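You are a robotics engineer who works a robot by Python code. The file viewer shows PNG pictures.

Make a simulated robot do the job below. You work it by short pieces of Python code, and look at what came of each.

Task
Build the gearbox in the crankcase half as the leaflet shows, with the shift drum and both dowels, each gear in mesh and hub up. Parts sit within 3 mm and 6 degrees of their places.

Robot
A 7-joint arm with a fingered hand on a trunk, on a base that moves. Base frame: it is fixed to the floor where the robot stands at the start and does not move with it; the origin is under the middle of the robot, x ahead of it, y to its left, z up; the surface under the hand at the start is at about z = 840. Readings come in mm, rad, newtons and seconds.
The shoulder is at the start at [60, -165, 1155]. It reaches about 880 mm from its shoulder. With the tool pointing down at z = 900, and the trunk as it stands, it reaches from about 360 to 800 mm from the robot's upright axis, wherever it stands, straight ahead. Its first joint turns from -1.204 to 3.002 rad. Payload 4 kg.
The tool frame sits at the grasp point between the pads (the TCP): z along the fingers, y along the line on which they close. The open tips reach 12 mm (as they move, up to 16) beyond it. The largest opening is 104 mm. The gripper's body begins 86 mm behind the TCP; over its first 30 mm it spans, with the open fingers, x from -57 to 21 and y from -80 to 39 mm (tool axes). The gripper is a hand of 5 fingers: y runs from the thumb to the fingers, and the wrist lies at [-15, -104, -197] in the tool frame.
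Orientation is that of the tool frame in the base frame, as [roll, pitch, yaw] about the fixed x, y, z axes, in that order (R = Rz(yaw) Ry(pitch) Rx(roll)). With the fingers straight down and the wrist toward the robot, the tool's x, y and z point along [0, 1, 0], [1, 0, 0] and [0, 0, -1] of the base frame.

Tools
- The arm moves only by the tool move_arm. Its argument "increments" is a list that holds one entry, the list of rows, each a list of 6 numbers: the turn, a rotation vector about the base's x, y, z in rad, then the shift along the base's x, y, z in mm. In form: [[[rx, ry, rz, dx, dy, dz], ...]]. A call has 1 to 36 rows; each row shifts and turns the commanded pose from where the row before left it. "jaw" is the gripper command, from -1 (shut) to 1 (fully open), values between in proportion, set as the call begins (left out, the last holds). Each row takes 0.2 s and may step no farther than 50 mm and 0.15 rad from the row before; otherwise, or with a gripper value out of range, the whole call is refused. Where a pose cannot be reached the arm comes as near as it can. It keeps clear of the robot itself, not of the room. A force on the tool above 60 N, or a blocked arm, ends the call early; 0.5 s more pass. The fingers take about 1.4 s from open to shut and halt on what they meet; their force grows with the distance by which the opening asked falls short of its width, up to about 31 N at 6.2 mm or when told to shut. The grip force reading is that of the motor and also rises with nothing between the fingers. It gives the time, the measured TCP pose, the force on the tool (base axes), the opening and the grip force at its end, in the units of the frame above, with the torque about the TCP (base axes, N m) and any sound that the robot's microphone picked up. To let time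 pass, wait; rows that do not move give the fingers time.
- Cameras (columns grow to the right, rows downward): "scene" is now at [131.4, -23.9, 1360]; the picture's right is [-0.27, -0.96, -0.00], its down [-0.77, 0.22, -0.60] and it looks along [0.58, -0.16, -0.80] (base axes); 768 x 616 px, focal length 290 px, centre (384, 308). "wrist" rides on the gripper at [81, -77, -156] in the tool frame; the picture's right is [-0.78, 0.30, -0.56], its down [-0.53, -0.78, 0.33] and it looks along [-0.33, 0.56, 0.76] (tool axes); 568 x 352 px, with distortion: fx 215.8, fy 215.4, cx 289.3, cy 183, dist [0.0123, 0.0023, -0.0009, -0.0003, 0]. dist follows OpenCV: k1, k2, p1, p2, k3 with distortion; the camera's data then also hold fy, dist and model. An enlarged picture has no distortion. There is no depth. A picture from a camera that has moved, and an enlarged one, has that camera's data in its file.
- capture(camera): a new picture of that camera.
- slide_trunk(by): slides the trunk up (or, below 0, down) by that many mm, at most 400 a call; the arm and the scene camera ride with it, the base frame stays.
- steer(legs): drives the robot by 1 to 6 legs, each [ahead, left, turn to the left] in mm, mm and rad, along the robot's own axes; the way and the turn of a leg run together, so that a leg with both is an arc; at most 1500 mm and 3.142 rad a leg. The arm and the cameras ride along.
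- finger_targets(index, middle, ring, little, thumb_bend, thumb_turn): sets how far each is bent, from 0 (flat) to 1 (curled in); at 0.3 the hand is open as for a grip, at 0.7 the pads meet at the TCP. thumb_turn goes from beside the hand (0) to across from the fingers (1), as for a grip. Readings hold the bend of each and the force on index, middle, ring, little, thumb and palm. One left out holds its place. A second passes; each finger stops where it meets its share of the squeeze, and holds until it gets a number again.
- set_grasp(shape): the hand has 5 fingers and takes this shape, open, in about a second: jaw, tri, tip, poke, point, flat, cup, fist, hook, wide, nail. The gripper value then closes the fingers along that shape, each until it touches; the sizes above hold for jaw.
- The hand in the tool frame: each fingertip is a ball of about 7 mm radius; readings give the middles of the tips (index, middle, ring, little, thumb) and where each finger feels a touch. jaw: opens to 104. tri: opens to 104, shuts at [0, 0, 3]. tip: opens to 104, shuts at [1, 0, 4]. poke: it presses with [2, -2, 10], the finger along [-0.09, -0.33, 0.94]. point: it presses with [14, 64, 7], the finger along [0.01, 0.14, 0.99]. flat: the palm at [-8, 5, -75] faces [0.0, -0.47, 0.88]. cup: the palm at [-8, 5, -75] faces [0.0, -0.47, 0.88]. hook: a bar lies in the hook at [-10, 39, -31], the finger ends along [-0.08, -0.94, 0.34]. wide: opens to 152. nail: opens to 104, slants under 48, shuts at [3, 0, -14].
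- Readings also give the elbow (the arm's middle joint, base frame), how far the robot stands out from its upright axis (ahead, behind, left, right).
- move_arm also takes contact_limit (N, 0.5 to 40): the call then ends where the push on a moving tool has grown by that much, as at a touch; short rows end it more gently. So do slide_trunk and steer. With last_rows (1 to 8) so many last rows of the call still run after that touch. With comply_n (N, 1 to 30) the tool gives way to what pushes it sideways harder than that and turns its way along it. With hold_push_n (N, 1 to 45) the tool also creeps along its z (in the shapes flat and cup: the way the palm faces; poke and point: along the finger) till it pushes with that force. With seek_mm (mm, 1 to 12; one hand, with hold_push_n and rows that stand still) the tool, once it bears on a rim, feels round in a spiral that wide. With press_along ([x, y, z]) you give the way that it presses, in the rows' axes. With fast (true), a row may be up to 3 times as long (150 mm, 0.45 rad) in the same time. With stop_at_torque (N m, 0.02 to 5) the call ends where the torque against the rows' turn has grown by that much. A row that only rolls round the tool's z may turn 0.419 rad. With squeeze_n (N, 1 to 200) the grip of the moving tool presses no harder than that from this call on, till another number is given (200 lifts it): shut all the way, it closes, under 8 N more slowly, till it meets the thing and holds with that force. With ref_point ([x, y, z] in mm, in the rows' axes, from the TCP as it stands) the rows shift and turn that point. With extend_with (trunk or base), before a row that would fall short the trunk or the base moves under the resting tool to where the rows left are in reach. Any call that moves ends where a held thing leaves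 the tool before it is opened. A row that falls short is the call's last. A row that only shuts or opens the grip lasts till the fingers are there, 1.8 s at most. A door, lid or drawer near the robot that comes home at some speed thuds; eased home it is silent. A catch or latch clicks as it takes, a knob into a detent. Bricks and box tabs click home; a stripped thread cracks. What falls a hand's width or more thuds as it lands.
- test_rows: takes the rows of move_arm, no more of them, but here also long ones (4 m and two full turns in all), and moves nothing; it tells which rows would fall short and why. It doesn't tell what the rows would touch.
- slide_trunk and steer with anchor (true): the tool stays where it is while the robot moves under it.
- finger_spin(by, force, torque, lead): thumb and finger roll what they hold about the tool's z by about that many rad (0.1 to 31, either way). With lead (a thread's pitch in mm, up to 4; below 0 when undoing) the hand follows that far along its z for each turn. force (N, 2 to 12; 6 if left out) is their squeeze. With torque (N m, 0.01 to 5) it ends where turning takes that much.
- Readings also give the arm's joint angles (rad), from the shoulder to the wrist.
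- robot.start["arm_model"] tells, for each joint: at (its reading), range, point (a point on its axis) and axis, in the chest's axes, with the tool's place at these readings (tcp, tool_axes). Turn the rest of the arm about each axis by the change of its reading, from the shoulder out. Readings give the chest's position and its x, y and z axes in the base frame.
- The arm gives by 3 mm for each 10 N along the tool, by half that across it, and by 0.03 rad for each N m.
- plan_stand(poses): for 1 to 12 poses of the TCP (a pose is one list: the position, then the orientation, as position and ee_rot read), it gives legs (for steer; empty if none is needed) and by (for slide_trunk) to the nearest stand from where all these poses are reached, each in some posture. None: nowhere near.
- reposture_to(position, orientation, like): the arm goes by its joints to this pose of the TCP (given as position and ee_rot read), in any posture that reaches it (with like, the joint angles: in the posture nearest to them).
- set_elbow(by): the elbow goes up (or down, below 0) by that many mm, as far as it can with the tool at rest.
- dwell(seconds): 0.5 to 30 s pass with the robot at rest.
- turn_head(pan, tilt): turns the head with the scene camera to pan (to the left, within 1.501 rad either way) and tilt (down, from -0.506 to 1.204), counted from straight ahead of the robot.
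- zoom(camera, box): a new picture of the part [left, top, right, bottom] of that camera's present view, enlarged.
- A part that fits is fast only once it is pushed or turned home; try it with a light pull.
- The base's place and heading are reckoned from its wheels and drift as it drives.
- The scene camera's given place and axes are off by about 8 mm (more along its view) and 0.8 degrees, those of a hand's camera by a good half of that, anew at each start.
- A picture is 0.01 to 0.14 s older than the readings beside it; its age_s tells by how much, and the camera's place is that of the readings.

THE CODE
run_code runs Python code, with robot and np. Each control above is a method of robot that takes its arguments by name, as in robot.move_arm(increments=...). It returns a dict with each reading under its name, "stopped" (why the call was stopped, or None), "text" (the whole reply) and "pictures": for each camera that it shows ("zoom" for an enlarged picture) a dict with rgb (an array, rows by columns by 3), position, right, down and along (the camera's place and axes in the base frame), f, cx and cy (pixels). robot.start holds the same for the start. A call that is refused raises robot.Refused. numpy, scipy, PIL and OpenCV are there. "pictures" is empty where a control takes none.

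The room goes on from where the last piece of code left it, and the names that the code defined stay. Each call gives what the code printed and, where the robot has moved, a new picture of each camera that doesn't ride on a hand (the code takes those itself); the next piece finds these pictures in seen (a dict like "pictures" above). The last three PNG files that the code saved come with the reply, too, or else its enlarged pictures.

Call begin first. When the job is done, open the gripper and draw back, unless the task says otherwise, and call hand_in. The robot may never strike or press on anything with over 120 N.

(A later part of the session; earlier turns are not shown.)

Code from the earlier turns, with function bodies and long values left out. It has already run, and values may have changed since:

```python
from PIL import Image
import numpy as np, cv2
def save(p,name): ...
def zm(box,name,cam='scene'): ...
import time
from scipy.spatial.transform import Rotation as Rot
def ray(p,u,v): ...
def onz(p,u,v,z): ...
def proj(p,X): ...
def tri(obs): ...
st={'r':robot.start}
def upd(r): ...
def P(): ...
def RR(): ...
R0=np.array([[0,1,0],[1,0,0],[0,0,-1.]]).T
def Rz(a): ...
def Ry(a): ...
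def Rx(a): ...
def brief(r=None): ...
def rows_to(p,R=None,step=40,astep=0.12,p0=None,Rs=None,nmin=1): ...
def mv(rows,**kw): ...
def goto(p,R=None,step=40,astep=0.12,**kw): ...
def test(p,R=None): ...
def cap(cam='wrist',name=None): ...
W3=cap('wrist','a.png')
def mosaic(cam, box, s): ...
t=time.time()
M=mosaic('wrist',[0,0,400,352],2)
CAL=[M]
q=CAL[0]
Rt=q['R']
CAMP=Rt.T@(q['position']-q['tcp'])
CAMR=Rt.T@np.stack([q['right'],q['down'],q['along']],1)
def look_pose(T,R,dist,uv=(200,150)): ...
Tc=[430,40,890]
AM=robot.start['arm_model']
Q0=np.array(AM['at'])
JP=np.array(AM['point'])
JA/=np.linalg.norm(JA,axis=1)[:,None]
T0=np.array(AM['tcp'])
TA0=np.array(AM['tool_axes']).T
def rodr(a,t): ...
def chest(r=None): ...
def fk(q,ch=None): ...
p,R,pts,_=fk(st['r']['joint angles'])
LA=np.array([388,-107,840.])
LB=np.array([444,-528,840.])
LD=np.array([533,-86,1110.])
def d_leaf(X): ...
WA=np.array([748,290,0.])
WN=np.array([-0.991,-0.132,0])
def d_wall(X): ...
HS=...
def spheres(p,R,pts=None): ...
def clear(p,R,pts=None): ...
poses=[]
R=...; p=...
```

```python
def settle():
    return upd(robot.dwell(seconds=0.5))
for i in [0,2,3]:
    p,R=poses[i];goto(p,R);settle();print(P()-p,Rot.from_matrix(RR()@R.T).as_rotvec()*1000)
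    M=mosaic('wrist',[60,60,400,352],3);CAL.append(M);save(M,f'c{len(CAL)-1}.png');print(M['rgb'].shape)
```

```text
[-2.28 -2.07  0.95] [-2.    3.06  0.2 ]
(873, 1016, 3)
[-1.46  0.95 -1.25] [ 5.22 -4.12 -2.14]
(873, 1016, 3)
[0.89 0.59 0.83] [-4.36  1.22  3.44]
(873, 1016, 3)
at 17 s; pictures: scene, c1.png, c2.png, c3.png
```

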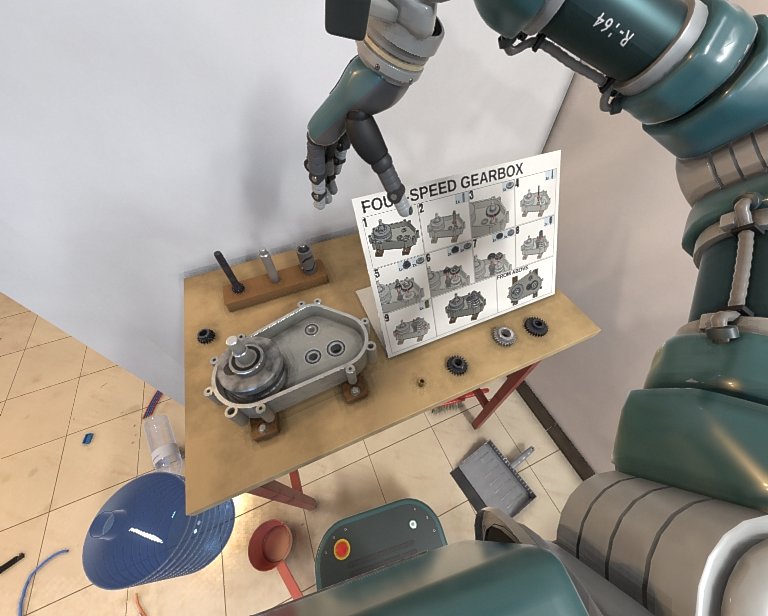

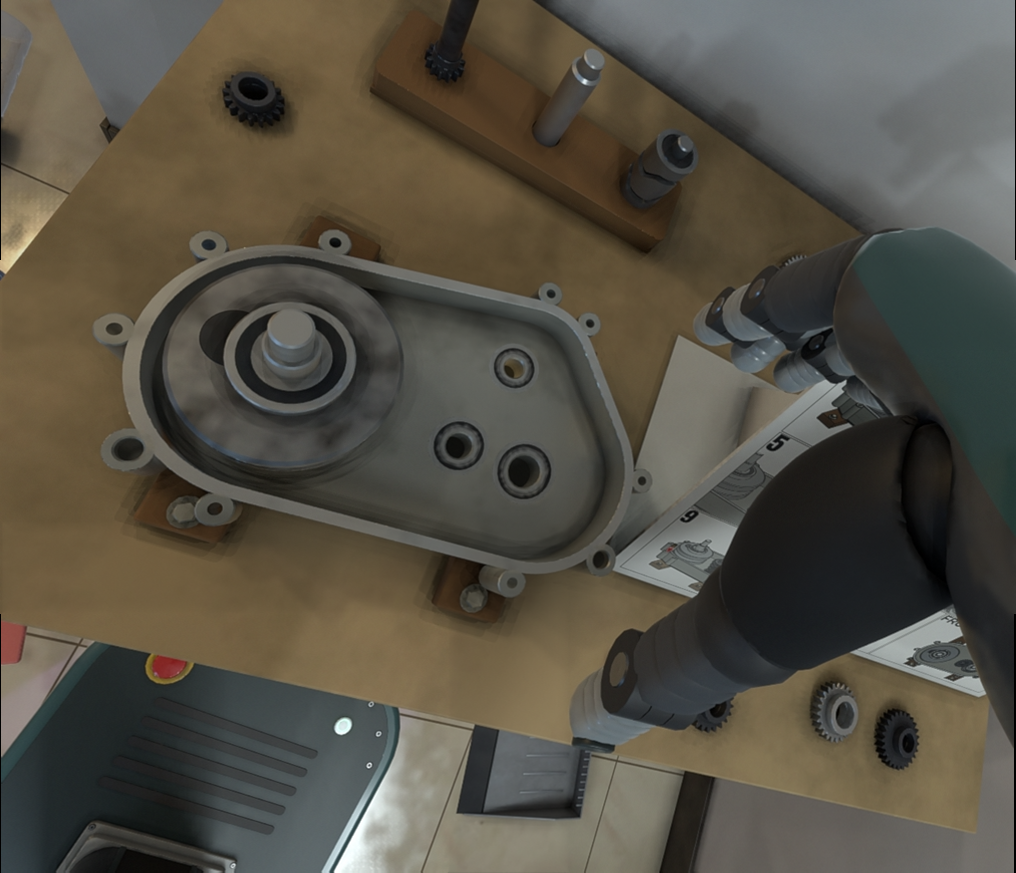

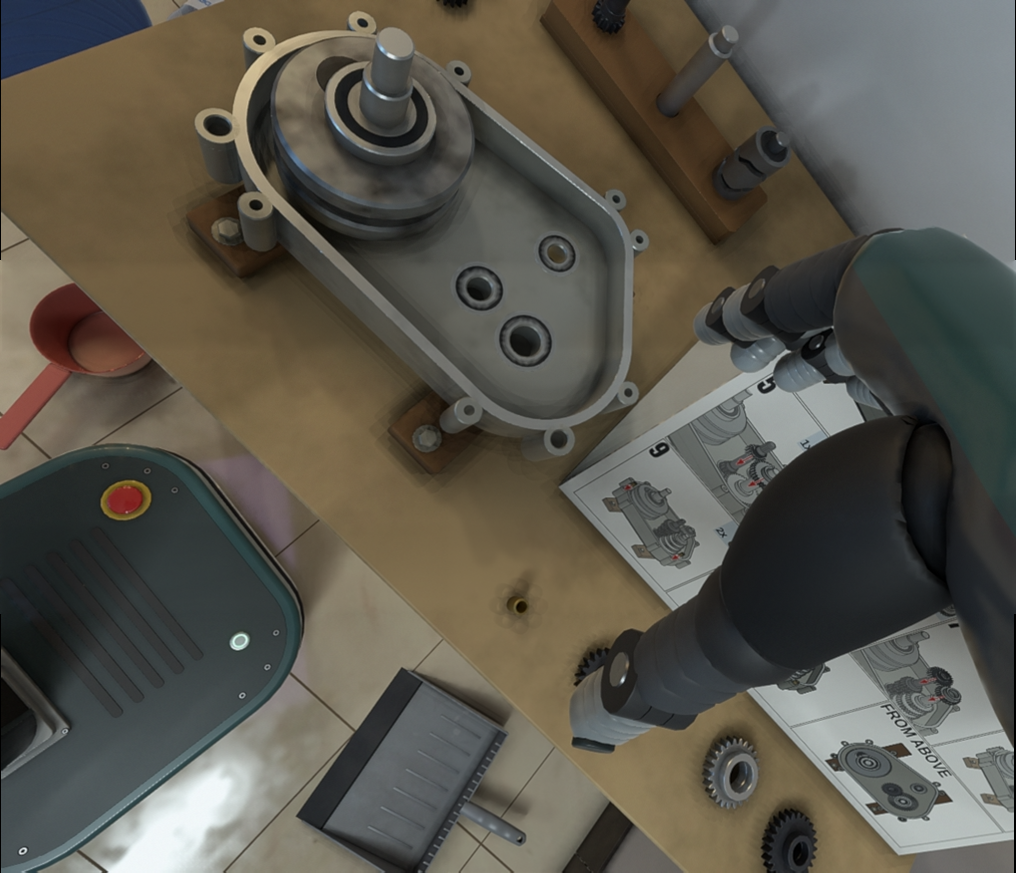

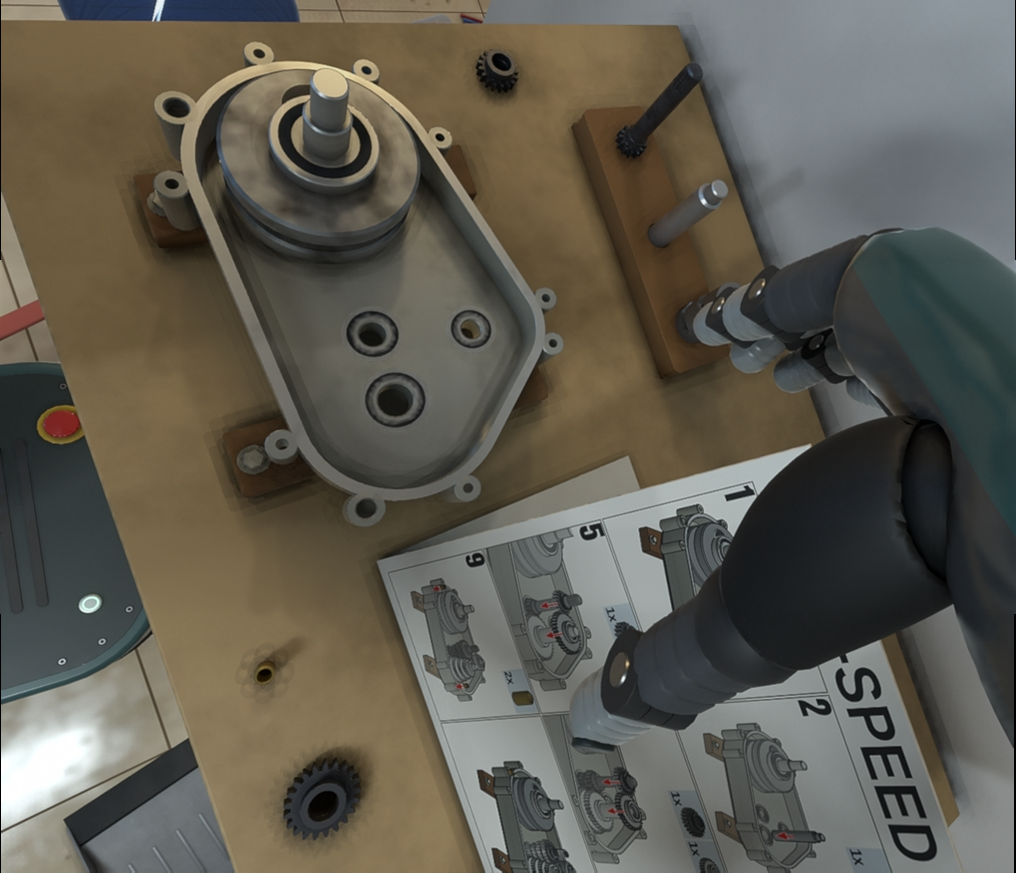

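```python
for i in [5,1,4]:
    p,R=poses[i];goto(p,R);settle();print(P()-p,Rot.from_matrix(RR()@R.T).as_rotvec()*1000)
    M=mosaic('wrist',[60,60,400,352],3);CAL.append(M);save(M,f'c{len(CAL)-1}.png');print(M['rgb'].shape)
```

```text
[0.38 1.59 0.89] [-1.54  1.99  3.  ]
(873, 1016, 3)
[-0.7  -0.64 -0.54] [ 0.89 -2.45 -4.2 ]
(873, 1016, 3)
[ 0.69 -0.33 -0.12] [ 3.03 -1.54  0.14]
(873, 1016, 3)
at 24 s; pictures: scene, c4.png, c5.png, c6.png
```

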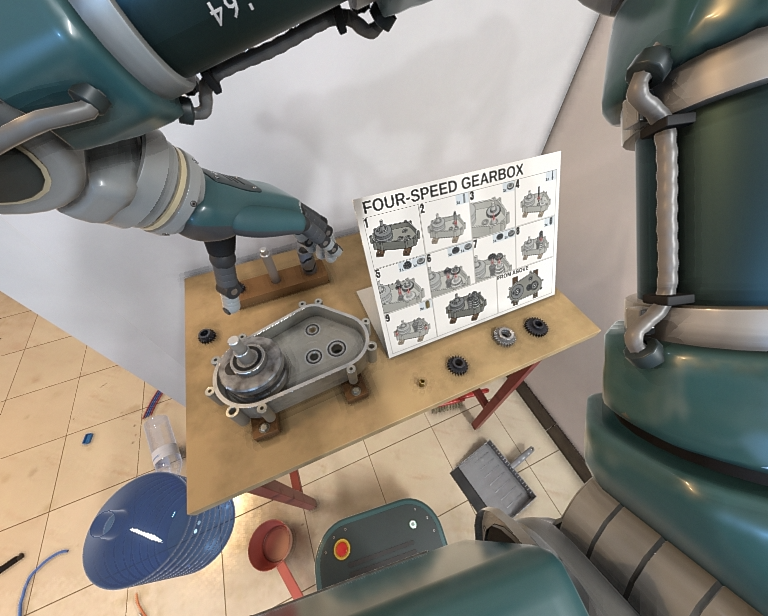

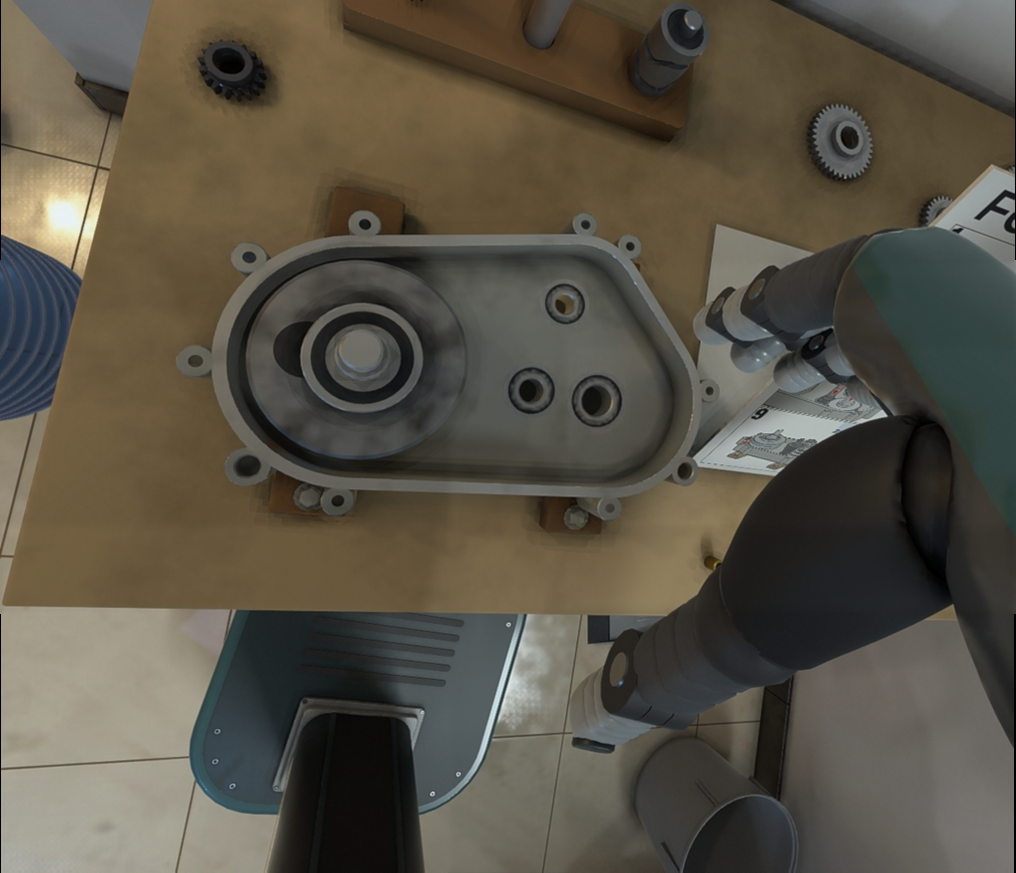

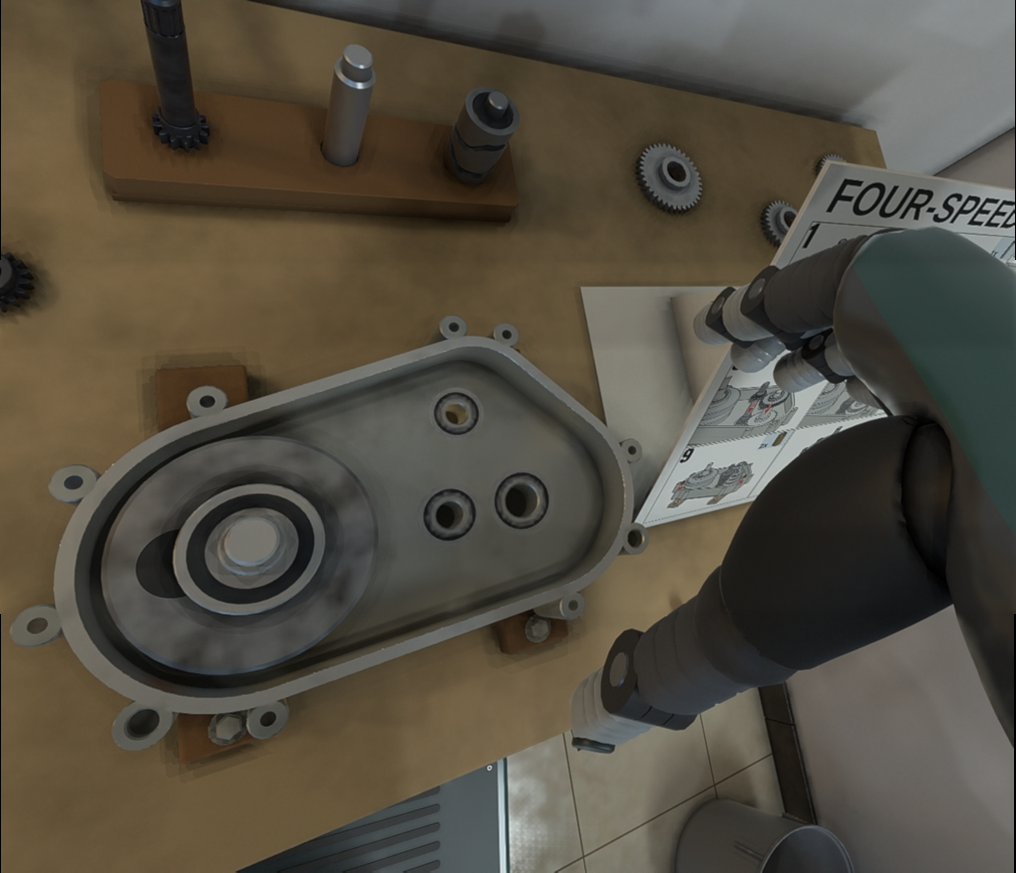

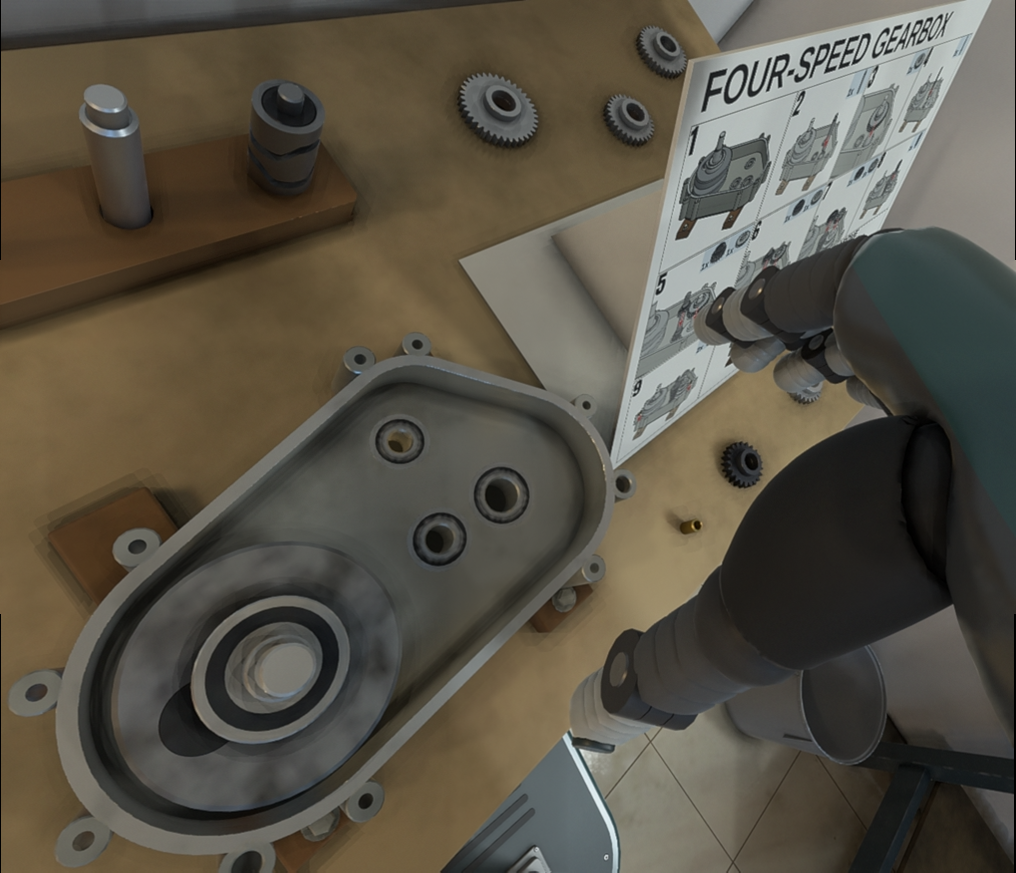

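```python
from scipy.optimize import least_squares
OBS={1:dict(dL=(127,450),bFL=(215,509),bFR=(511,582),dR=(600,559),bR=(641,481),bB2=(589,324),bB1=(550,293),bBL=(334,242),bL2=(208,244),bL1=(114,329),hin=(458,445),hout=(524,471),hdr=(514,368),crank=(290,328),tout=(592,60),tdr=(683,143),leafA=(614,569),baseA=(678,336)),
2:dict(dL=(216,125),bFL=(256,205),bFR=(468,410),dR=(559,439),bR=(627,393),bB2=(639,239),bB1=(616,199),bBL=(458,71),bL2=(362,22),bL1=(259,40),hin=(479,288),hout=(525,340),hdr=(556,253),crank=(395,42),tout=(729,35),tdr=(783,138),leafA=(559,486),leafB=(899,854),dw1=(521,606)),
3:dict(dL=(175,107),bFL=(171,184),bFR=(281,444),dR=(364,510),bR=(467,488),bB2=(552,343),bB1=(546,298),bBL=(440,137),bL2=(366,70),bL1=(259,53),hin=(372,333),hout=(395,399),hdr=(470,328),crank=(329,82),tout=(719,189),tin=(695,71),leafA=(377,561),baseA=(629,457),dw1=(264,676)),
4:dict(dL=(246,466),bFL=(338,501),bFR=(609,508),dR=(684,470),bR=(709,391),bB2=(629,246),bB1=(584,224),bBL=(365,223),bL2=(248,258),bL1=(194,361),hin=(531,390),hout=(597,400),hdr=(565,303),crank=(359,350),tdr=(693,18),baseA=(717,225),leafD=(996,166),gA=(849,136)),
5:dict(dL=(142,723),bFL=(267,719),bFR=(571,605),dR=(635,538),bR=(631,450),bB2=(506,334),bB1=(453,327),bBL=(207,401),bL2=(74,483),bL1=(36,625),hin=(449,514),hout=(522,500),hdr=(456,412),crank=(249,540),tout=(357,55),tdr=(498,99),baseA=(581,287),leafD=(832,161),gA=(676,172)),
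6:dict(bFL=(364,801),bFR=(593,568),dR=(623,484),bR=(585,405),bB2=(416,344),bB1=(358,359),bBL=(136,547),bL2=(36,692),bL1=(83,841),hin=(440,538),hout=(501,495),hdr=(400,441),crank=(287,669),tout=(105,97),tdr=(290,91),baseA=(459,260),leafD=(694,60),gA=(503,100),dw1=(698,525))}
def corr(p,x):
    # x: rotvec (tool axes, rad), shift (tool axes, mm)
    q=dict(p);Rt=p['R'];dR=Rt@Rot.from_rotvec(x[:3]).as_matrix()@Rt.T
    for k in('right','down','along'):
        v=dR@p[k];q[k]=v/np.linalg.norm(v)
    q['position']=p['position']+Rt@x[3:6];return q
names=[n for n in sorted({n for o in OBS.values() for n in o}) if sum(n in o for o in OBS.values())>=2]
X0=np.array([tri([(CAL[i],*o[n]) for i,o in OBS.items() if n in o])[0] for n in names])
def res(x,free=False):
    X=x[6:6+3*len(names)].reshape(-1,3);r=[]
    for j,(i,o) in enumerate(OBS.items()):
        xx=x[:6].copy()
        if free: e=x[6+3*len(names):].reshape(-1,6)[j];xx=xx+e;r+=list(e[:3]/0.0015)+list(e[3:]/0.4)
        c=corr(CAL[i],xx)
        for k,n in enumerate(names):
            if n in o: r+=list((proj(c,X[k])-o[n])/0.6)
    return np.r_[r,x[:3]/0.008,x[3:6]/4]
x0=np.r_[np.zeros(6),X0.ravel()];print('rms0',np.sqrt(np.mean(res(x0)**2))*.6)
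s=least_squares(res,x0,x_scale='jac');print('rms',np.sqrt(np.mean(s.fun**2))*.6,s.x[:3]*1000,s.x[3:6])
s2=least_squares(res,np.r_[s.x,np.zeros(36)],args=(True,),x_scale='jac');print('rms',np.sqrt(np.mean(s2.fun**2))*.6,s2.x[:3]*1000,s2.x[3:6]);print(s2.x[-36:].reshape(6,6)*[1000,1000,1000,1,1,1])
cov=np.linalg.inv(s2.jac.T@s2.jac);print(np.sqrt(np.diag(cov))[:6]*[1000,1000,1000,1,1,1])
for k,n in enumerate(names): print(n,s.x[6:].reshape(-1,3)[k],s2.x[6:-36].reshape(-1,3)[k])
```

```text
rms0 2.4535600776025768
rms 0.8784110987504333 [-5.76  1.39 -1.  ] [-5.19  1.67  9.61]
rms 0.5664486990376106 [-5.22 -1.28  2.84] [-3.01  1.37  5.73]
[[-1.32  0.75  1.85 -0.22 -0.17  0.15]
 [ 0.33 -2.21 -0.88 -0.   -0.34 -0.46]
 [-0.1   0.56  0.72 -0.09  0.43  0.47]
 [ 1.06  1.57  0.33  0.29 -0.13  0.23]
 [-0.06 -0.72 -1.19 -0.14  0.15 -0.57]
 [-0.1   0.01 -0.74  0.13  0.07  0.23]]
[1.85 1.75 4.74 1.   1.19 2.07]
bB1 [510.7   38.14 918.3 ] [511.47  38.42 920.98]
bB2 [508.56   7.71 918.77] [509.19   7.91 921.59]
bBL [463.41 147.87 920.02] [464.52 148.7  922.03]
bFL [324.51 116.44 918.69] [324.87 117.54 920.86]
bFR [352.12 -25.77 916.94] [352.12 -25.19 920.07]
bL1 [373.54 193.85 920.54] [374.4  195.28 922.08]
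bL2 [427.67 189.04 921.49] [428.81 190.25 923.15]
bR [438.89 -70.78 917.22] [438.97 -70.55 920.46]
baseA [581.04 -78.46 841.31] [581.3  -78.71 844.31]
crank [ 394.99  126.2  1006.28] [ 395.78  127.35 1008.76]
dL [331.6  159.09 919.13] [332.13 160.31 921.15]
dR [385.02 -68.7  916.82] [384.95 -68.3  920.14]
dw1 [ 324.81 -146.38  857.75] [ 324.41 -145.97  861.42]
gA [ 698.01 -169.98  857.79] [ 698.3  -170.6   860.62]
hdr [466.6   29.77 890.39] [467.19  30.07 892.98]
hin [408.11  33.83 889.52] [408.5   34.3  892.12]
hout [413.84  -8.37 889.37] [414.09  -8.03 892.23]
leafA [ 390.27 -102.5   857.52] [ 389.81 -102.09  862.5 ]
leafD [ 540.01  -86.41 1101.66] [ 540.24  -85.12 1105.83]
tdr [650.76  16.88 944.47] [652.02  16.68 947.12]
tout [641.03  95.29 959.16] [642.29  95.39 962.  ]
at 24 s; pictures: none, as the robot has not moved
```

```python
rim=[k for k,n in enumerate(names) if n[0]=='b' and n!='baseA' or n in('dL','dR')];brg=[names.index(n) for n in('hin','hout','hdr')]
def res2(x):
    X=x[6:6+3*len(names)].reshape(-1,3)
    return np.r_[res(x,True),(X[rim,2]-X[rim,2].mean())/0.05,(X[brg,2]-X[brg,2].mean())/0.05]
s3=least_squares(res2,s2.x,x_scale='jac');print('rms',np.sqrt(np.mean(s3.fun**2))*.6,s3.x[:3]*1000,s3.x[3:6]);print(s3.x[-36:].reshape(6,6)*[1000,1000,1000,1,1,1])
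F={n:s3.x[6:-36].reshape(-1,3)[k] for k,n in enumerate(names)}
for n in F: print(n,F[n])
HE=s3.x[:6].copy()
CC={i:corr(CAL[i],HE+s3.x[-36:].reshape(6,6)[j]) for j,i in enumerate(OBS)}
def ortho(p,c,half=40,ppm=6,grid=10,gain=1.0,marks=()):
    # top view on the plane z=c[2]; up = +x, right = -y
    n=int(2*half*ppm);a=(np.arange(n)-(n-1)/2)/ppm
    Y,X=np.meshgrid(c[1]-a,c[0]-a)
    uv=proj(p,np.stack([X.ravel(),Y.ravel(),np.full(X.size,c[2])],1)).reshape(n,n,2).astype(np.float32)
    im=cv2.remap(p['rgb'],uv[...,0],uv[...,1],cv2.INTER_CUBIC)
    if gain!=1: im=(255*(im/255.)**(1/gain)).astype(np.uint8)
    im=np.ascontiguousarray(im);m=(n-1)/2
    if grid:
        for g in np.arange(-int(half//grid)*grid,half+.1,grid):
            for h in np.arange(-int(half//grid)*grid,half+.1,grid):
                cv2.drawMarker(im,(int(round(m+g*ppm)),int(round(m+h*ppm))),(255,0,0) if g or h else (0,255,0),cv2.MARKER_CROSS,5 if g or h else 13,1)
    for (x,y,r) in marks:
        cv2.circle(im,(int(16*(m+(c[1]-y)*ppm)),int(16*(m+(c[0]-x)*ppm))),int(16*r*ppm),(0,255,255),1,cv2.LINE_AA,4)
    return im
def sheet(ims,name,cols=3):
    h=max(i.shape[0] for i in ims);w=max(i.shape[1] for i in ims);rows=-(-len(ims)//cols)
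    S=np.zeros((rows*h,min(cols,len(ims))*w,3),np.uint8)
    for k,i in enumerate(ims): S[k//cols*h:k//cols*h+i.shape[0],k%cols*w:k%cols*w+i.shape[1]]=i
    Image.fromarray(S).save(name)
sheet([ortho(CC[i],F[n],22,9,5,1.3) for n in('hin','hout','hdr') for i in(2,3,5)],'a.png')
sheet([ortho(CC[i],F[n],22,9,5,1.3) for n,ii in(('dL',(1,3,5)),('dR',(1,2,3)),('tdr',(1,5,6))) for i in ii],'b.png')
```

```text
rms 0.569226767964424 [-3.24 -3.68  1.74] [-2.51  1.41  5.41]
[[-1.16  0.73  1.63 -0.25 -0.2   0.18]
 [ 1.08 -2.39 -0.88  0.   -0.39 -0.45]
 [ 0.38  1.27  1.09 -0.07  0.51  0.47]
 [ 1.05  1.47  0.61  0.26 -0.13  0.2 ]
 [-0.45 -0.91 -1.44 -0.16  0.16 -0.56]
 [-1.02 -0.3  -0.95  0.19  0.06  0.22]]
bB1 [511.32  38.24 919.99]
bB2 [509.33   7.52 920.  ]
bBL [464.32 148.89 920.  ]
bFL [324.06 117.29 919.99]
bFR [351.61 -25.7  919.99]
bL1 [373.65 195.64 920.  ]
bL2 [428.52 190.87 920.01]
bR [438.73 -71.08 919.99]
baseA [581.61 -79.42 842.63]
crank [ 395.37  127.41 1007.78]
dL [331.27 160.21 919.99]
dR [384.56 -68.84 919.99]
dw1 [ 323.91 -147.03  860.97]
gA [ 699.06 -171.31  859.01]
hdr [467.05  29.66 891.29]
hin [408.    33.89 891.29]
hout [413.69  -8.58 891.29]
leafA [ 389.41 -102.98  861.91]
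leafD [ 540.8   -85.25 1105.59]
tdr [652.48  16.7  945.79]
tout [642.76  95.66 960.46]
at 24 s; pictures: a.png, b.png
```

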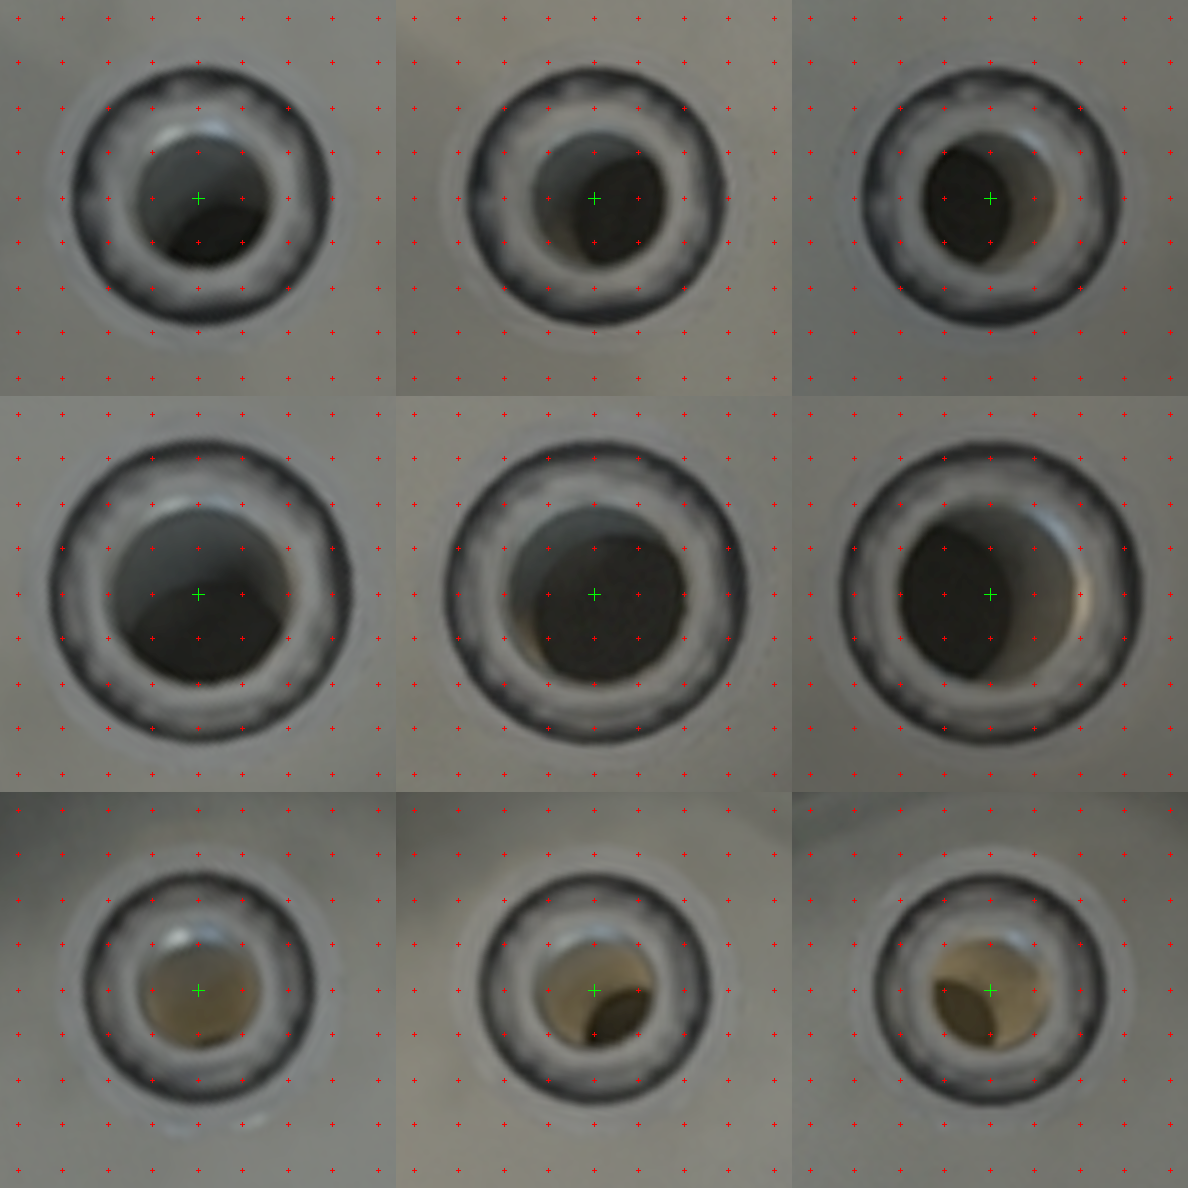

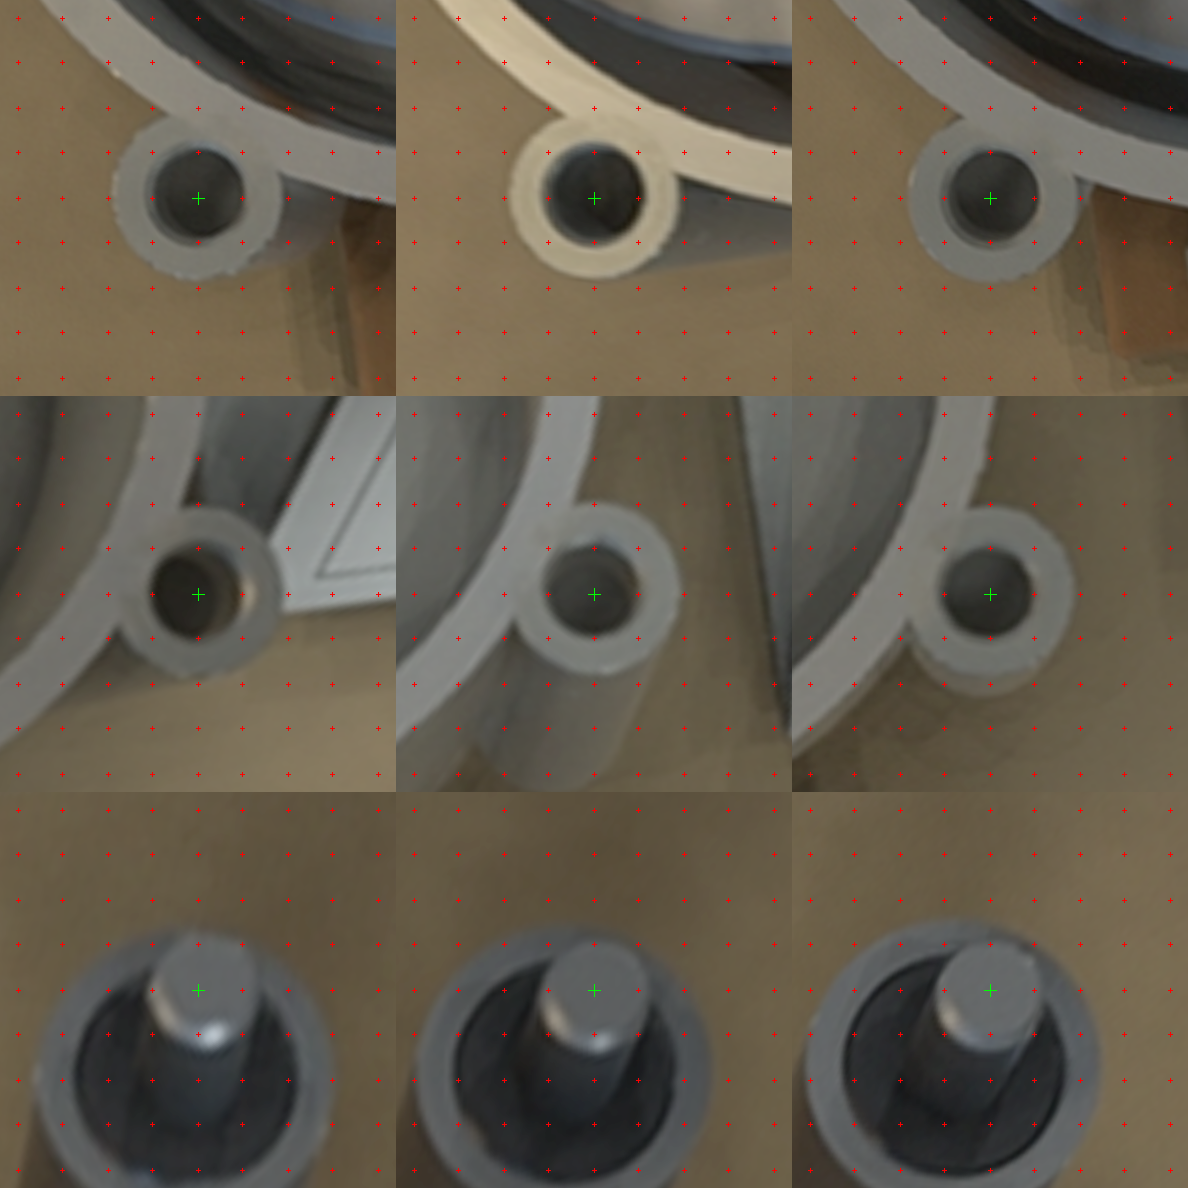

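```python
goto([400,60,1120],R0)
Z=[0.]*6
def grip(j,n=1,**kw): return upd(robot.move_arm(increments=[[Z]*n],jaw=float(j),**kw))
TIPS={}
ims=[]
for sh in('tri','tip','nail'):
    r=upd(robot.set_grasp(shape=sh))
    for j in(1,0.4,0,-0.3,-0.6,-0.8):
        r=grip(j);TIPS[sh,j]=np.array(r['fingertips']);print(sh,j,r['grip_width'],r['fingertips'],r['bend'])
        if j==-0.3:
            ims.append(cap('wrist')['rgb']);ims.append(cv2.resize(robot.zoom(camera='scene',box=[130,40,410,330])['pictures']['zoom']['rgb'],(439,352)))
    grip(1)
sheet(ims,'a.png',2)
print(r['text'])
```

```text
tri 1 102.2 [[8.6, 57.7, 2.6], [-8.1, 58.5, 4.3], [-25.3, -7.4, -53.7], [-35.6, -8.3, -60.9], [0.2, -60.0, 1.9]] [0.31, 0.3, 0.94, 0.96, 0.3, 0.97]
tri 0.4 73.2 [[8.7, 43.8, 4.0], [-9.5, 42.7, 4.8], [-25.6, -7.0, -54.9], [-36.0, -8.0, -62.7], [-0.1, -43.5, 2.3]] [0.42, 0.42, 0.95, 0.96, 0.42, 0.99]
tri 0 49.0 [[8.7, 33.3, 4.2], [-9.5, 32.7, 4.0], [-25.6, -7.0, -54.9], [-36.0, -8.0, -62.7], [0.2, -33.8, 3.3]] [0.5, 0.51, 0.95, 0.96, 0.54, 1.0]
tri -0.3 35.8 [[8.3, 25.0, 4.4], [-8.8, 24.9, 3.8], [-25.6, -7.0, -54.9], [-36.9, -8.1, -61.6], [0.1, -25.4, 3.3]] [0.56, 0.56, 0.95, 0.96, 0.57, 1.0]
tri -0.6 19.5 [[8.6, 18.2, 5.2], [-9.4, 16.8, 3.4], [-24.7, -7.1, -55.9], [-36.7, -7.9, -61.8], [-0.5, -17.9, 3.1]] [0.61, 0.62, 0.95, 0.96, 0.62, 1.0]
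tri -0.8 7.1 [[8.9, 11.5, 4.5], [-9.1, 11.8, 3.8], [-24.7, -7.1, -55.9], [-36.4, -8.3, -61.8], [-1.0, -12.7, 2.3]] [0.66, 0.66, 0.95, 0.96, 0.68, 1.0]
tip 1 100.0 [[0.7, 55.7, 3.8], [-9.0, -2.3, -47.0], [-24.7, -7.1, -55.9], [-36.4, -8.3, -61.8], [0.1, -59.8, 1.2]] [0.32, 0.93, 0.95, 0.96, 0.3, 0.97]
tip 0.4 65.2 [[0.2, 42.1, 3.8], [-9.2, -4.8, -47.1], [-25.3, -7.0, -54.5], [-36.4, -8.3, -61.8], [0.1, -40.6, 3.1]] [0.43, 0.93, 0.95, 0.96, 0.47, 1.0]
tip 0 51.2 [[0.3, 32.2, 3.2], [-9.2, -4.8, -47.1], [-25.3, -7.0, -54.5], [-36.4, -8.3, -61.8], [0.4, -33.9, 2.5]] [0.5, 0.93, 0.95, 0.96, 0.5, 1.0]
tip -0.3 32.8 [[0.4, 22.4, 4.3], [-9.2, -4.8, -47.1], [-25.3, -7.0, -54.5], [-36.4, -8.4, -61.9], [0.3, -23.4, 3.7]] [0.57, 0.93, 0.95, 0.96, 0.58, 1.0]
tip -0.6 16.9 [[-0.1, 17.6, 3.3], [-9.1, -4.1, -47.8], [-25.3, -7.0, -54.5], [-36.5, -8.0, -61.2], [0.6, -17.1, 2.1]] [0.62, 0.93, 0.95, 0.96, 0.63, 1.0]
tip -0.8 12.1 [[2.3, 8.0, 1.6], [-9.1, -4.1, -47.8], [-24.8, -6.9, -56.0], [-35.2, -9.1, -61.6], [0.1, -8.5, 1.7]] [0.7, 0.93, 0.95, 0.96, 0.66, 1.0]
nail 1 97.9 [[-0.1, 57.7, 1.9], [-8.9, -3.8, -47.3], [-25.2, -7.1, -54.7], [-36.7, -8.1, -61.8], [0.3, -58.3, 0.5]] [0.3, 0.93, 0.95, 0.96, 0.35, 0.97]
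nail 0.4 71.7 [[-0.4, 42.2, 4.3], [-8.9, -3.8, -47.3], [-25.2, -7.1, -54.7], [-36.7, -8.1, -61.8], [-0.4, -42.8, 2.8]] [0.42, 0.93, 0.95, 0.96, 0.45, 1.0]
nail 0 51.1 [[1.0, 30.4, -11.2], [-8.9, -3.8, -47.3], [-24.5, -7.2, -56.0], [-36.8, -8.4, -61.4], [1.3, -31.2, -13.7]] [0.59, 0.93, 0.96, 0.97, 0.38, 1.0]
nail -0.3 36.1 [[3.2, 25.1, -14.4], [-8.9, -3.8, -47.3], [-24.5, -7.2, -56.0], [-35.8, -8.4, -62.3], [1.6, -26.0, -15.8]] [0.67, 0.93, 0.95, 0.96, 0.46, 1.0]
nail -0.6 20.8 [[2.6, 17.1, -13.3], [-8.9, -3.8, -47.3], [-24.7, -7.0, -55.3], [-35.8, -8.4, -62.3], [2.1, -18.0, -15.6]] [0.72, 0.93, 0.95, 0.96, 0.5, 1.0]
nail -0.8 10.7 [[3.1, 12.7, -14.1], [-8.9, -3.8, -47.3], [-24.7, -7.0, -55.3], [-36.0, -7.7, -61.7], [1.7, -13.3, -15.7]] [0.74, 0.93, 0.95, 0.96, 0.5, 1.0]
time: 56.6
position: [399.5, 60.0, 1119.5]
ee_rot: [3.14, 0.006, 1.571]
ft_force: [-1.0, -0.3, -0.3]
mean force: [-0.27, -0.17, -0.01]
ft_torque: [-0.01, 0.0, 0.02]
grip_width: 10.7
gripper_force: 0.0
shape: nail
bend: [0.74, 0.93, 0.95, 0.96, 0.5, 1.0]
finger forces: [0.0, 0.0, 0.0, 0.0, 0.0, 0.0]
fingertips: [[3.1, 12.7, -14.1], [-8.9, -3.8, -47.3], [-24.7, -7.0, -55.3], [-36.0, -7.7, -61.7], [1.7, -13.3, -15.7]]
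joint angles: [2.274, 0.37, -1.656, 2.133, -1.562, 1.494, -1.386]
elbow: [312.4, -271.0, 1365.9]
joints allow a turn about the tool's z of: [5.411, -1.222]
trunk travel left (down, up): [-650.0, 260.0]
robot x, y, heading: [0.4, 2.3, -0.002]
stands out: [456.0, 240.0, 240.0, 331.0]
chest position: [3.2, -1.2, 1154.7]
chest axes: [[1.0, 0.0, -0.0021], [0.0, 1.0, 0.0014], [0.0021, -0.0014, 1.0]]
head pan, tilt: [-0.278, 0.92]
at 58 s; pictures: scene, a.png
```

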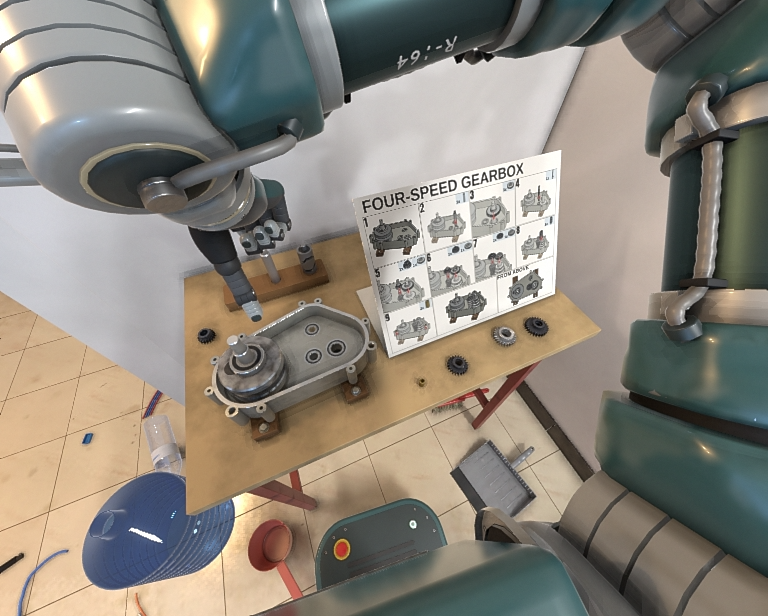

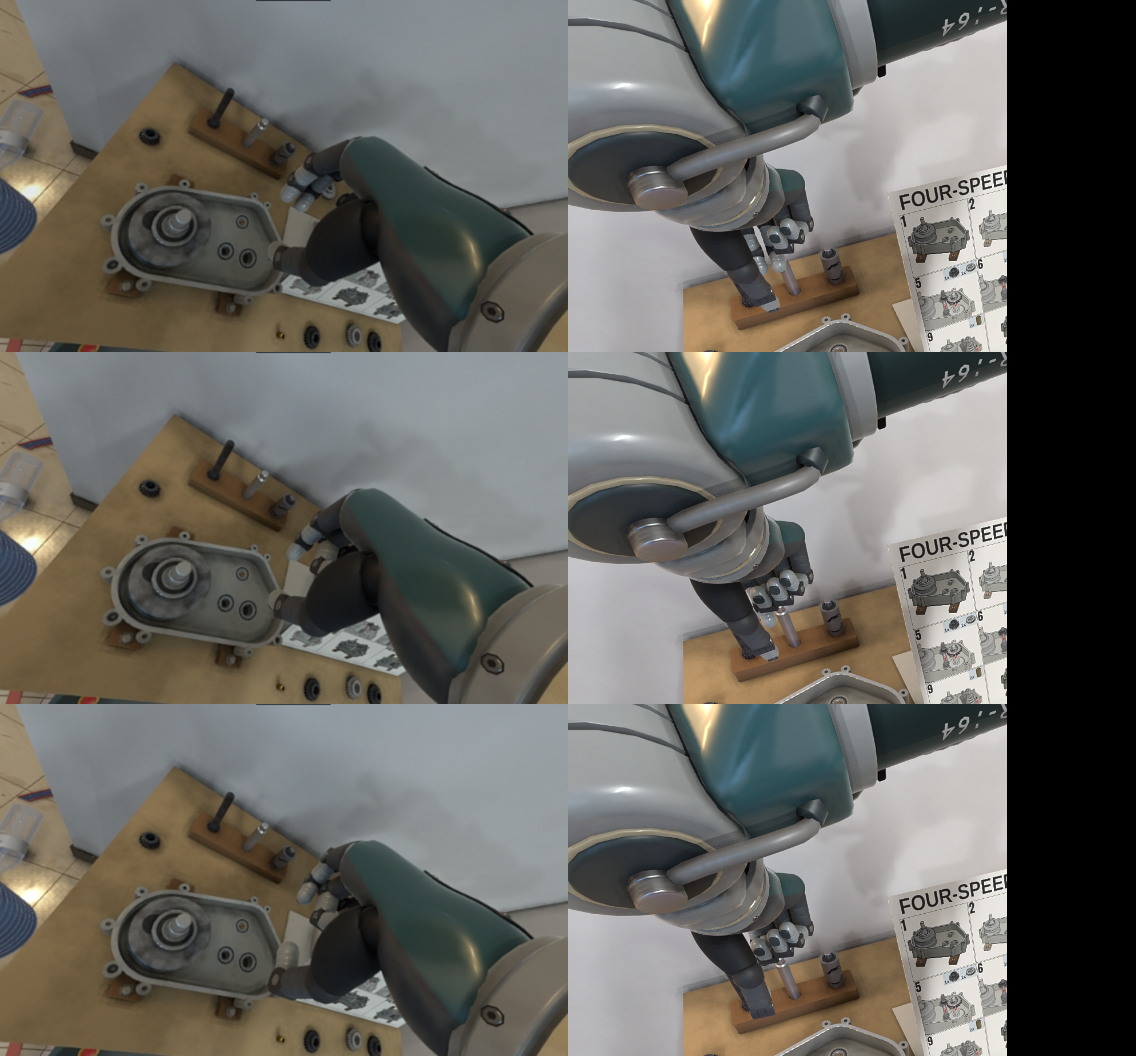

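```python
from scipy import ndimage as ndi
robot.set_grasp(shape='tri')
def gray(p):
    if '_g' not in p: p['_g']=np.log(p['rgb'].astype(np.float32)+12)
    return p['_g']
def patch(p,c,half,ppm,ax=None):
    n=int(2*half*ppm)|1;a=(np.arange(n)-(n-1)/2)/ppm
    V,U=np.meshgrid(a,a)   # axis0 = first axis (x), axis1 = second (y)
    e1,e2=(np.array([1.,0,0]),np.array([0,1.,0])) if ax is None else ax
    X=np.array(c,float)+U.reshape(-1,1)*e1+V.reshape(-1,1)*e2
    uv=proj(p,X).reshape(n,n,2).astype(np.float32)
    g=cv2.remap(gray(p),uv[...,0],uv[...,1],cv2.INTER_CUBIC,borderMode=cv2.BORDER_REPLICATE)
    h,w=p['rgb'].shape[:2];ok=(uv[...,0]>2)&(uv[...,0]<w-3)&(uv[...,1]>2)&(uv[...,1]<h-3)
    return g,ok,a
def find_circle(p,c,radii,search=3,ppm=6,arc=None,ax=None,sig=0.25):
    half=max(radii)+search+2
    g,ok,a=patch(p,c,half,ppm,ax)
    gx=ndi.gaussian_filter(g,(sig*ppm,sig*ppm,0),order=(1,0,0))*ppm;gy=ndi.gaussian_filter(g,(sig*ppm,sig*ppm,0),order=(0,1,0))*ppm
    k=np.argmax(gx**2+gy**2,2)[...,None];gx=np.take_along_axis(gx,k,2)[...,0]*ok;gy=np.take_along_axis(gy,k,2)[...,0]*ok
    m=np.hypot(gx,gy)+1e-6;w=m/(m+0.15);c2=(gx*gx-gy*gy)/m**2*w;s2_=2*gx*gy/m**2*w
    nk=int((max(radii)+1)*ppm);b=np.arange(-nk,nk+1)/ppm;V,U=np.meshgrid(b,b);rr=np.hypot(U,V);th=np.arctan2(V,U)
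    K=sum(np.exp(-.5*((rr-r)/0.15)**2) for r in radii)
    if arc is not None: K=K*(((np.degrees(th)-arc[0])%360)<=(arc[1]-arc[0]))
    K=(K/K.sum()).astype(np.float32)
    S=cv2.matchTemplate(c2.astype(np.float32),(K*np.cos(2*th)).astype(np.float32),cv2.TM_CCORR)+cv2.matchTemplate(s2_.astype(np.float32),(K*np.sin(2*th)).astype(np.float32),cv2.TM_CCORR)
    i,j=np.unravel_index(np.argmax(S[1:-1,1:-1]),(S.shape[0]-2,S.shape[1]-2));i+=1;j+=1
    par=lambda l,m,r:0.5*(l-r)/min(l-2*m+r,-1e-9)
    di=np.clip(par(*S[i-1:i+2,j]),-1,1);dj=np.clip(par(*S[i,j-1:j+2]),-1,1)
    d=(np.array([i+di,j+dj])-(S.shape[0]-1)/2)/ppm
    e1,e2=(np.array([1.,0,0]),np.array([0,1.,0])) if ax is None else ax
    return np.array(c,float)+d[0]*e1+d[1]*e2,float(S[i,j])
def best_r(p,c,rs,search=1.5,**kw):
    out=[(find_circle(p,c,[r],search,**kw)[1],r) for r in rs];sc=np.array([o[0] for o in out])
    return [(round(float(rs[i]),2),round(sc[i],2)) for i in range(1,len(rs)-1) if sc[i]>=sc[i-1] and sc[i]>=sc[i+1] and sc[i]>0.2]
for n,rs in [('bFR',np.arange(2,9,.1)),('bL2',np.arange(2,9,.1)),('dL',np.arange(4,11,.1)),('hin',np.arange(6,16,.1)),('hout',np.arange(8,19,.1)),('hdr',np.arange(5,15,.1))]:
    print(n,[best_r(CC[i],F[n],rs,0.5) for i in(1,3)])
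```

```text
bFR [[(2.8, np.float64(0.73)), (4.8, np.float64(0.32)), (7.6, np.float64(0.55))], [(2.9, np.float64(0.77)), (4.5, np.float64(0.22)), (4.8, np.float64(0.23)), (7.4, np.float64(0.6)), (7.7, np.float64(0.6))]]
bL2 [[(2.7, np.float64(0.87)), (4.7, np.float64(0.3)), (5.7, np.float64(0.37)), (7.2, np.float64(0.57))], [(2.5, np.float64(0.88)), (5.3, np.float64(0.43)), (5.7, np.float64(0.42)), (7.0, np.float64(0.67)), (8.4, np.float64(0.39))]]
dL [[(5.0, np.float64(0.82)), (7.5, np.float64(0.42)), (9.4, np.float64(0.51))], [(5.1, np.float64(0.84)), (5.6, np.float64(0.85)), (7.4, np.float64(0.54)), (8.3, np.float64(0.41)), (9.3, np.float64(0.62)), (10.6, np.float64(0.34))]]
hin [[(6.4, np.float64(0.62)), (7.4, np.float64(0.8)), (9.1, np.float64(0.51)), (9.5, np.float64(0.5)), (10.6, np.float64(0.52)), (11.7, np.float64(0.55)), (12.8, np.float64(0.64)), (13.7, np.float64(0.7)), (14.4, np.float64(0.85))], [(6.2, np.float64(0.51)), (7.4, np.float64(0.81)), (8.7, np.float64(0.55)), (9.4, np.float64(0.58)), (10.9, np.float64(0.56)), (11.9, np.float64(0.6)), (13.6, np.float64(0.72)), (14.3, np.float64(0.86)), (15.7, np.float64(0.44))]]
hout [[(8.6, np.float64(0.55)), (9.9, np.float64(0.8)), (11.1, np.float64(0.56)), (13.1, np.float64(0.52)), (14.1, np.float64(0.54)), (15.3, np.float64(0.69)), (16.1, np.float64(0.72)), (16.9, np.float64(0.84)), (18.0, np.float64(0.44))], [(8.7, np.float64(0.59)), (9.8, np.float64(0.78)), (10.1, np.float64(0.77)), (11.0, np.float64(0.56)), (11.7, np.float64(0.55)), (13.1, np.float64(0.54)), (14.0, np.float64(0.54)), (15.3, np.float64(0.67)), (16.1, np.float64(0.72)), (16.8, np.float64(0.85))]]
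hdr [[(6.3, np.float64(0.68)), (7.0, np.float64(0.59)), (7.7, np.float64(0.56)), (8.0, np.float64(0.56)), (9.0, np.float64(0.55)), (10.2, np.float64(0.52)), (11.4, np.float64(0.68)), (12.1, np.float64(0.7)), (12.9, np.float64(0.84)), (14.3, np.float64(0.45))], [(6.3, np.float64(0.66)), (7.0, np.float64(0.64)), (7.8, np.float64(0.58)), (8.9, np.float64(0.54)), (10.1, np.float64(0.55)), (11.4, np.float64(0.7)), (12.0, np.float64(0.71)), (12.3, np.float64(0.72)), (12.8, np.float64(0.84)), (14.2, np.float64(0.45))]]
at 59 s; pictures: scene
```

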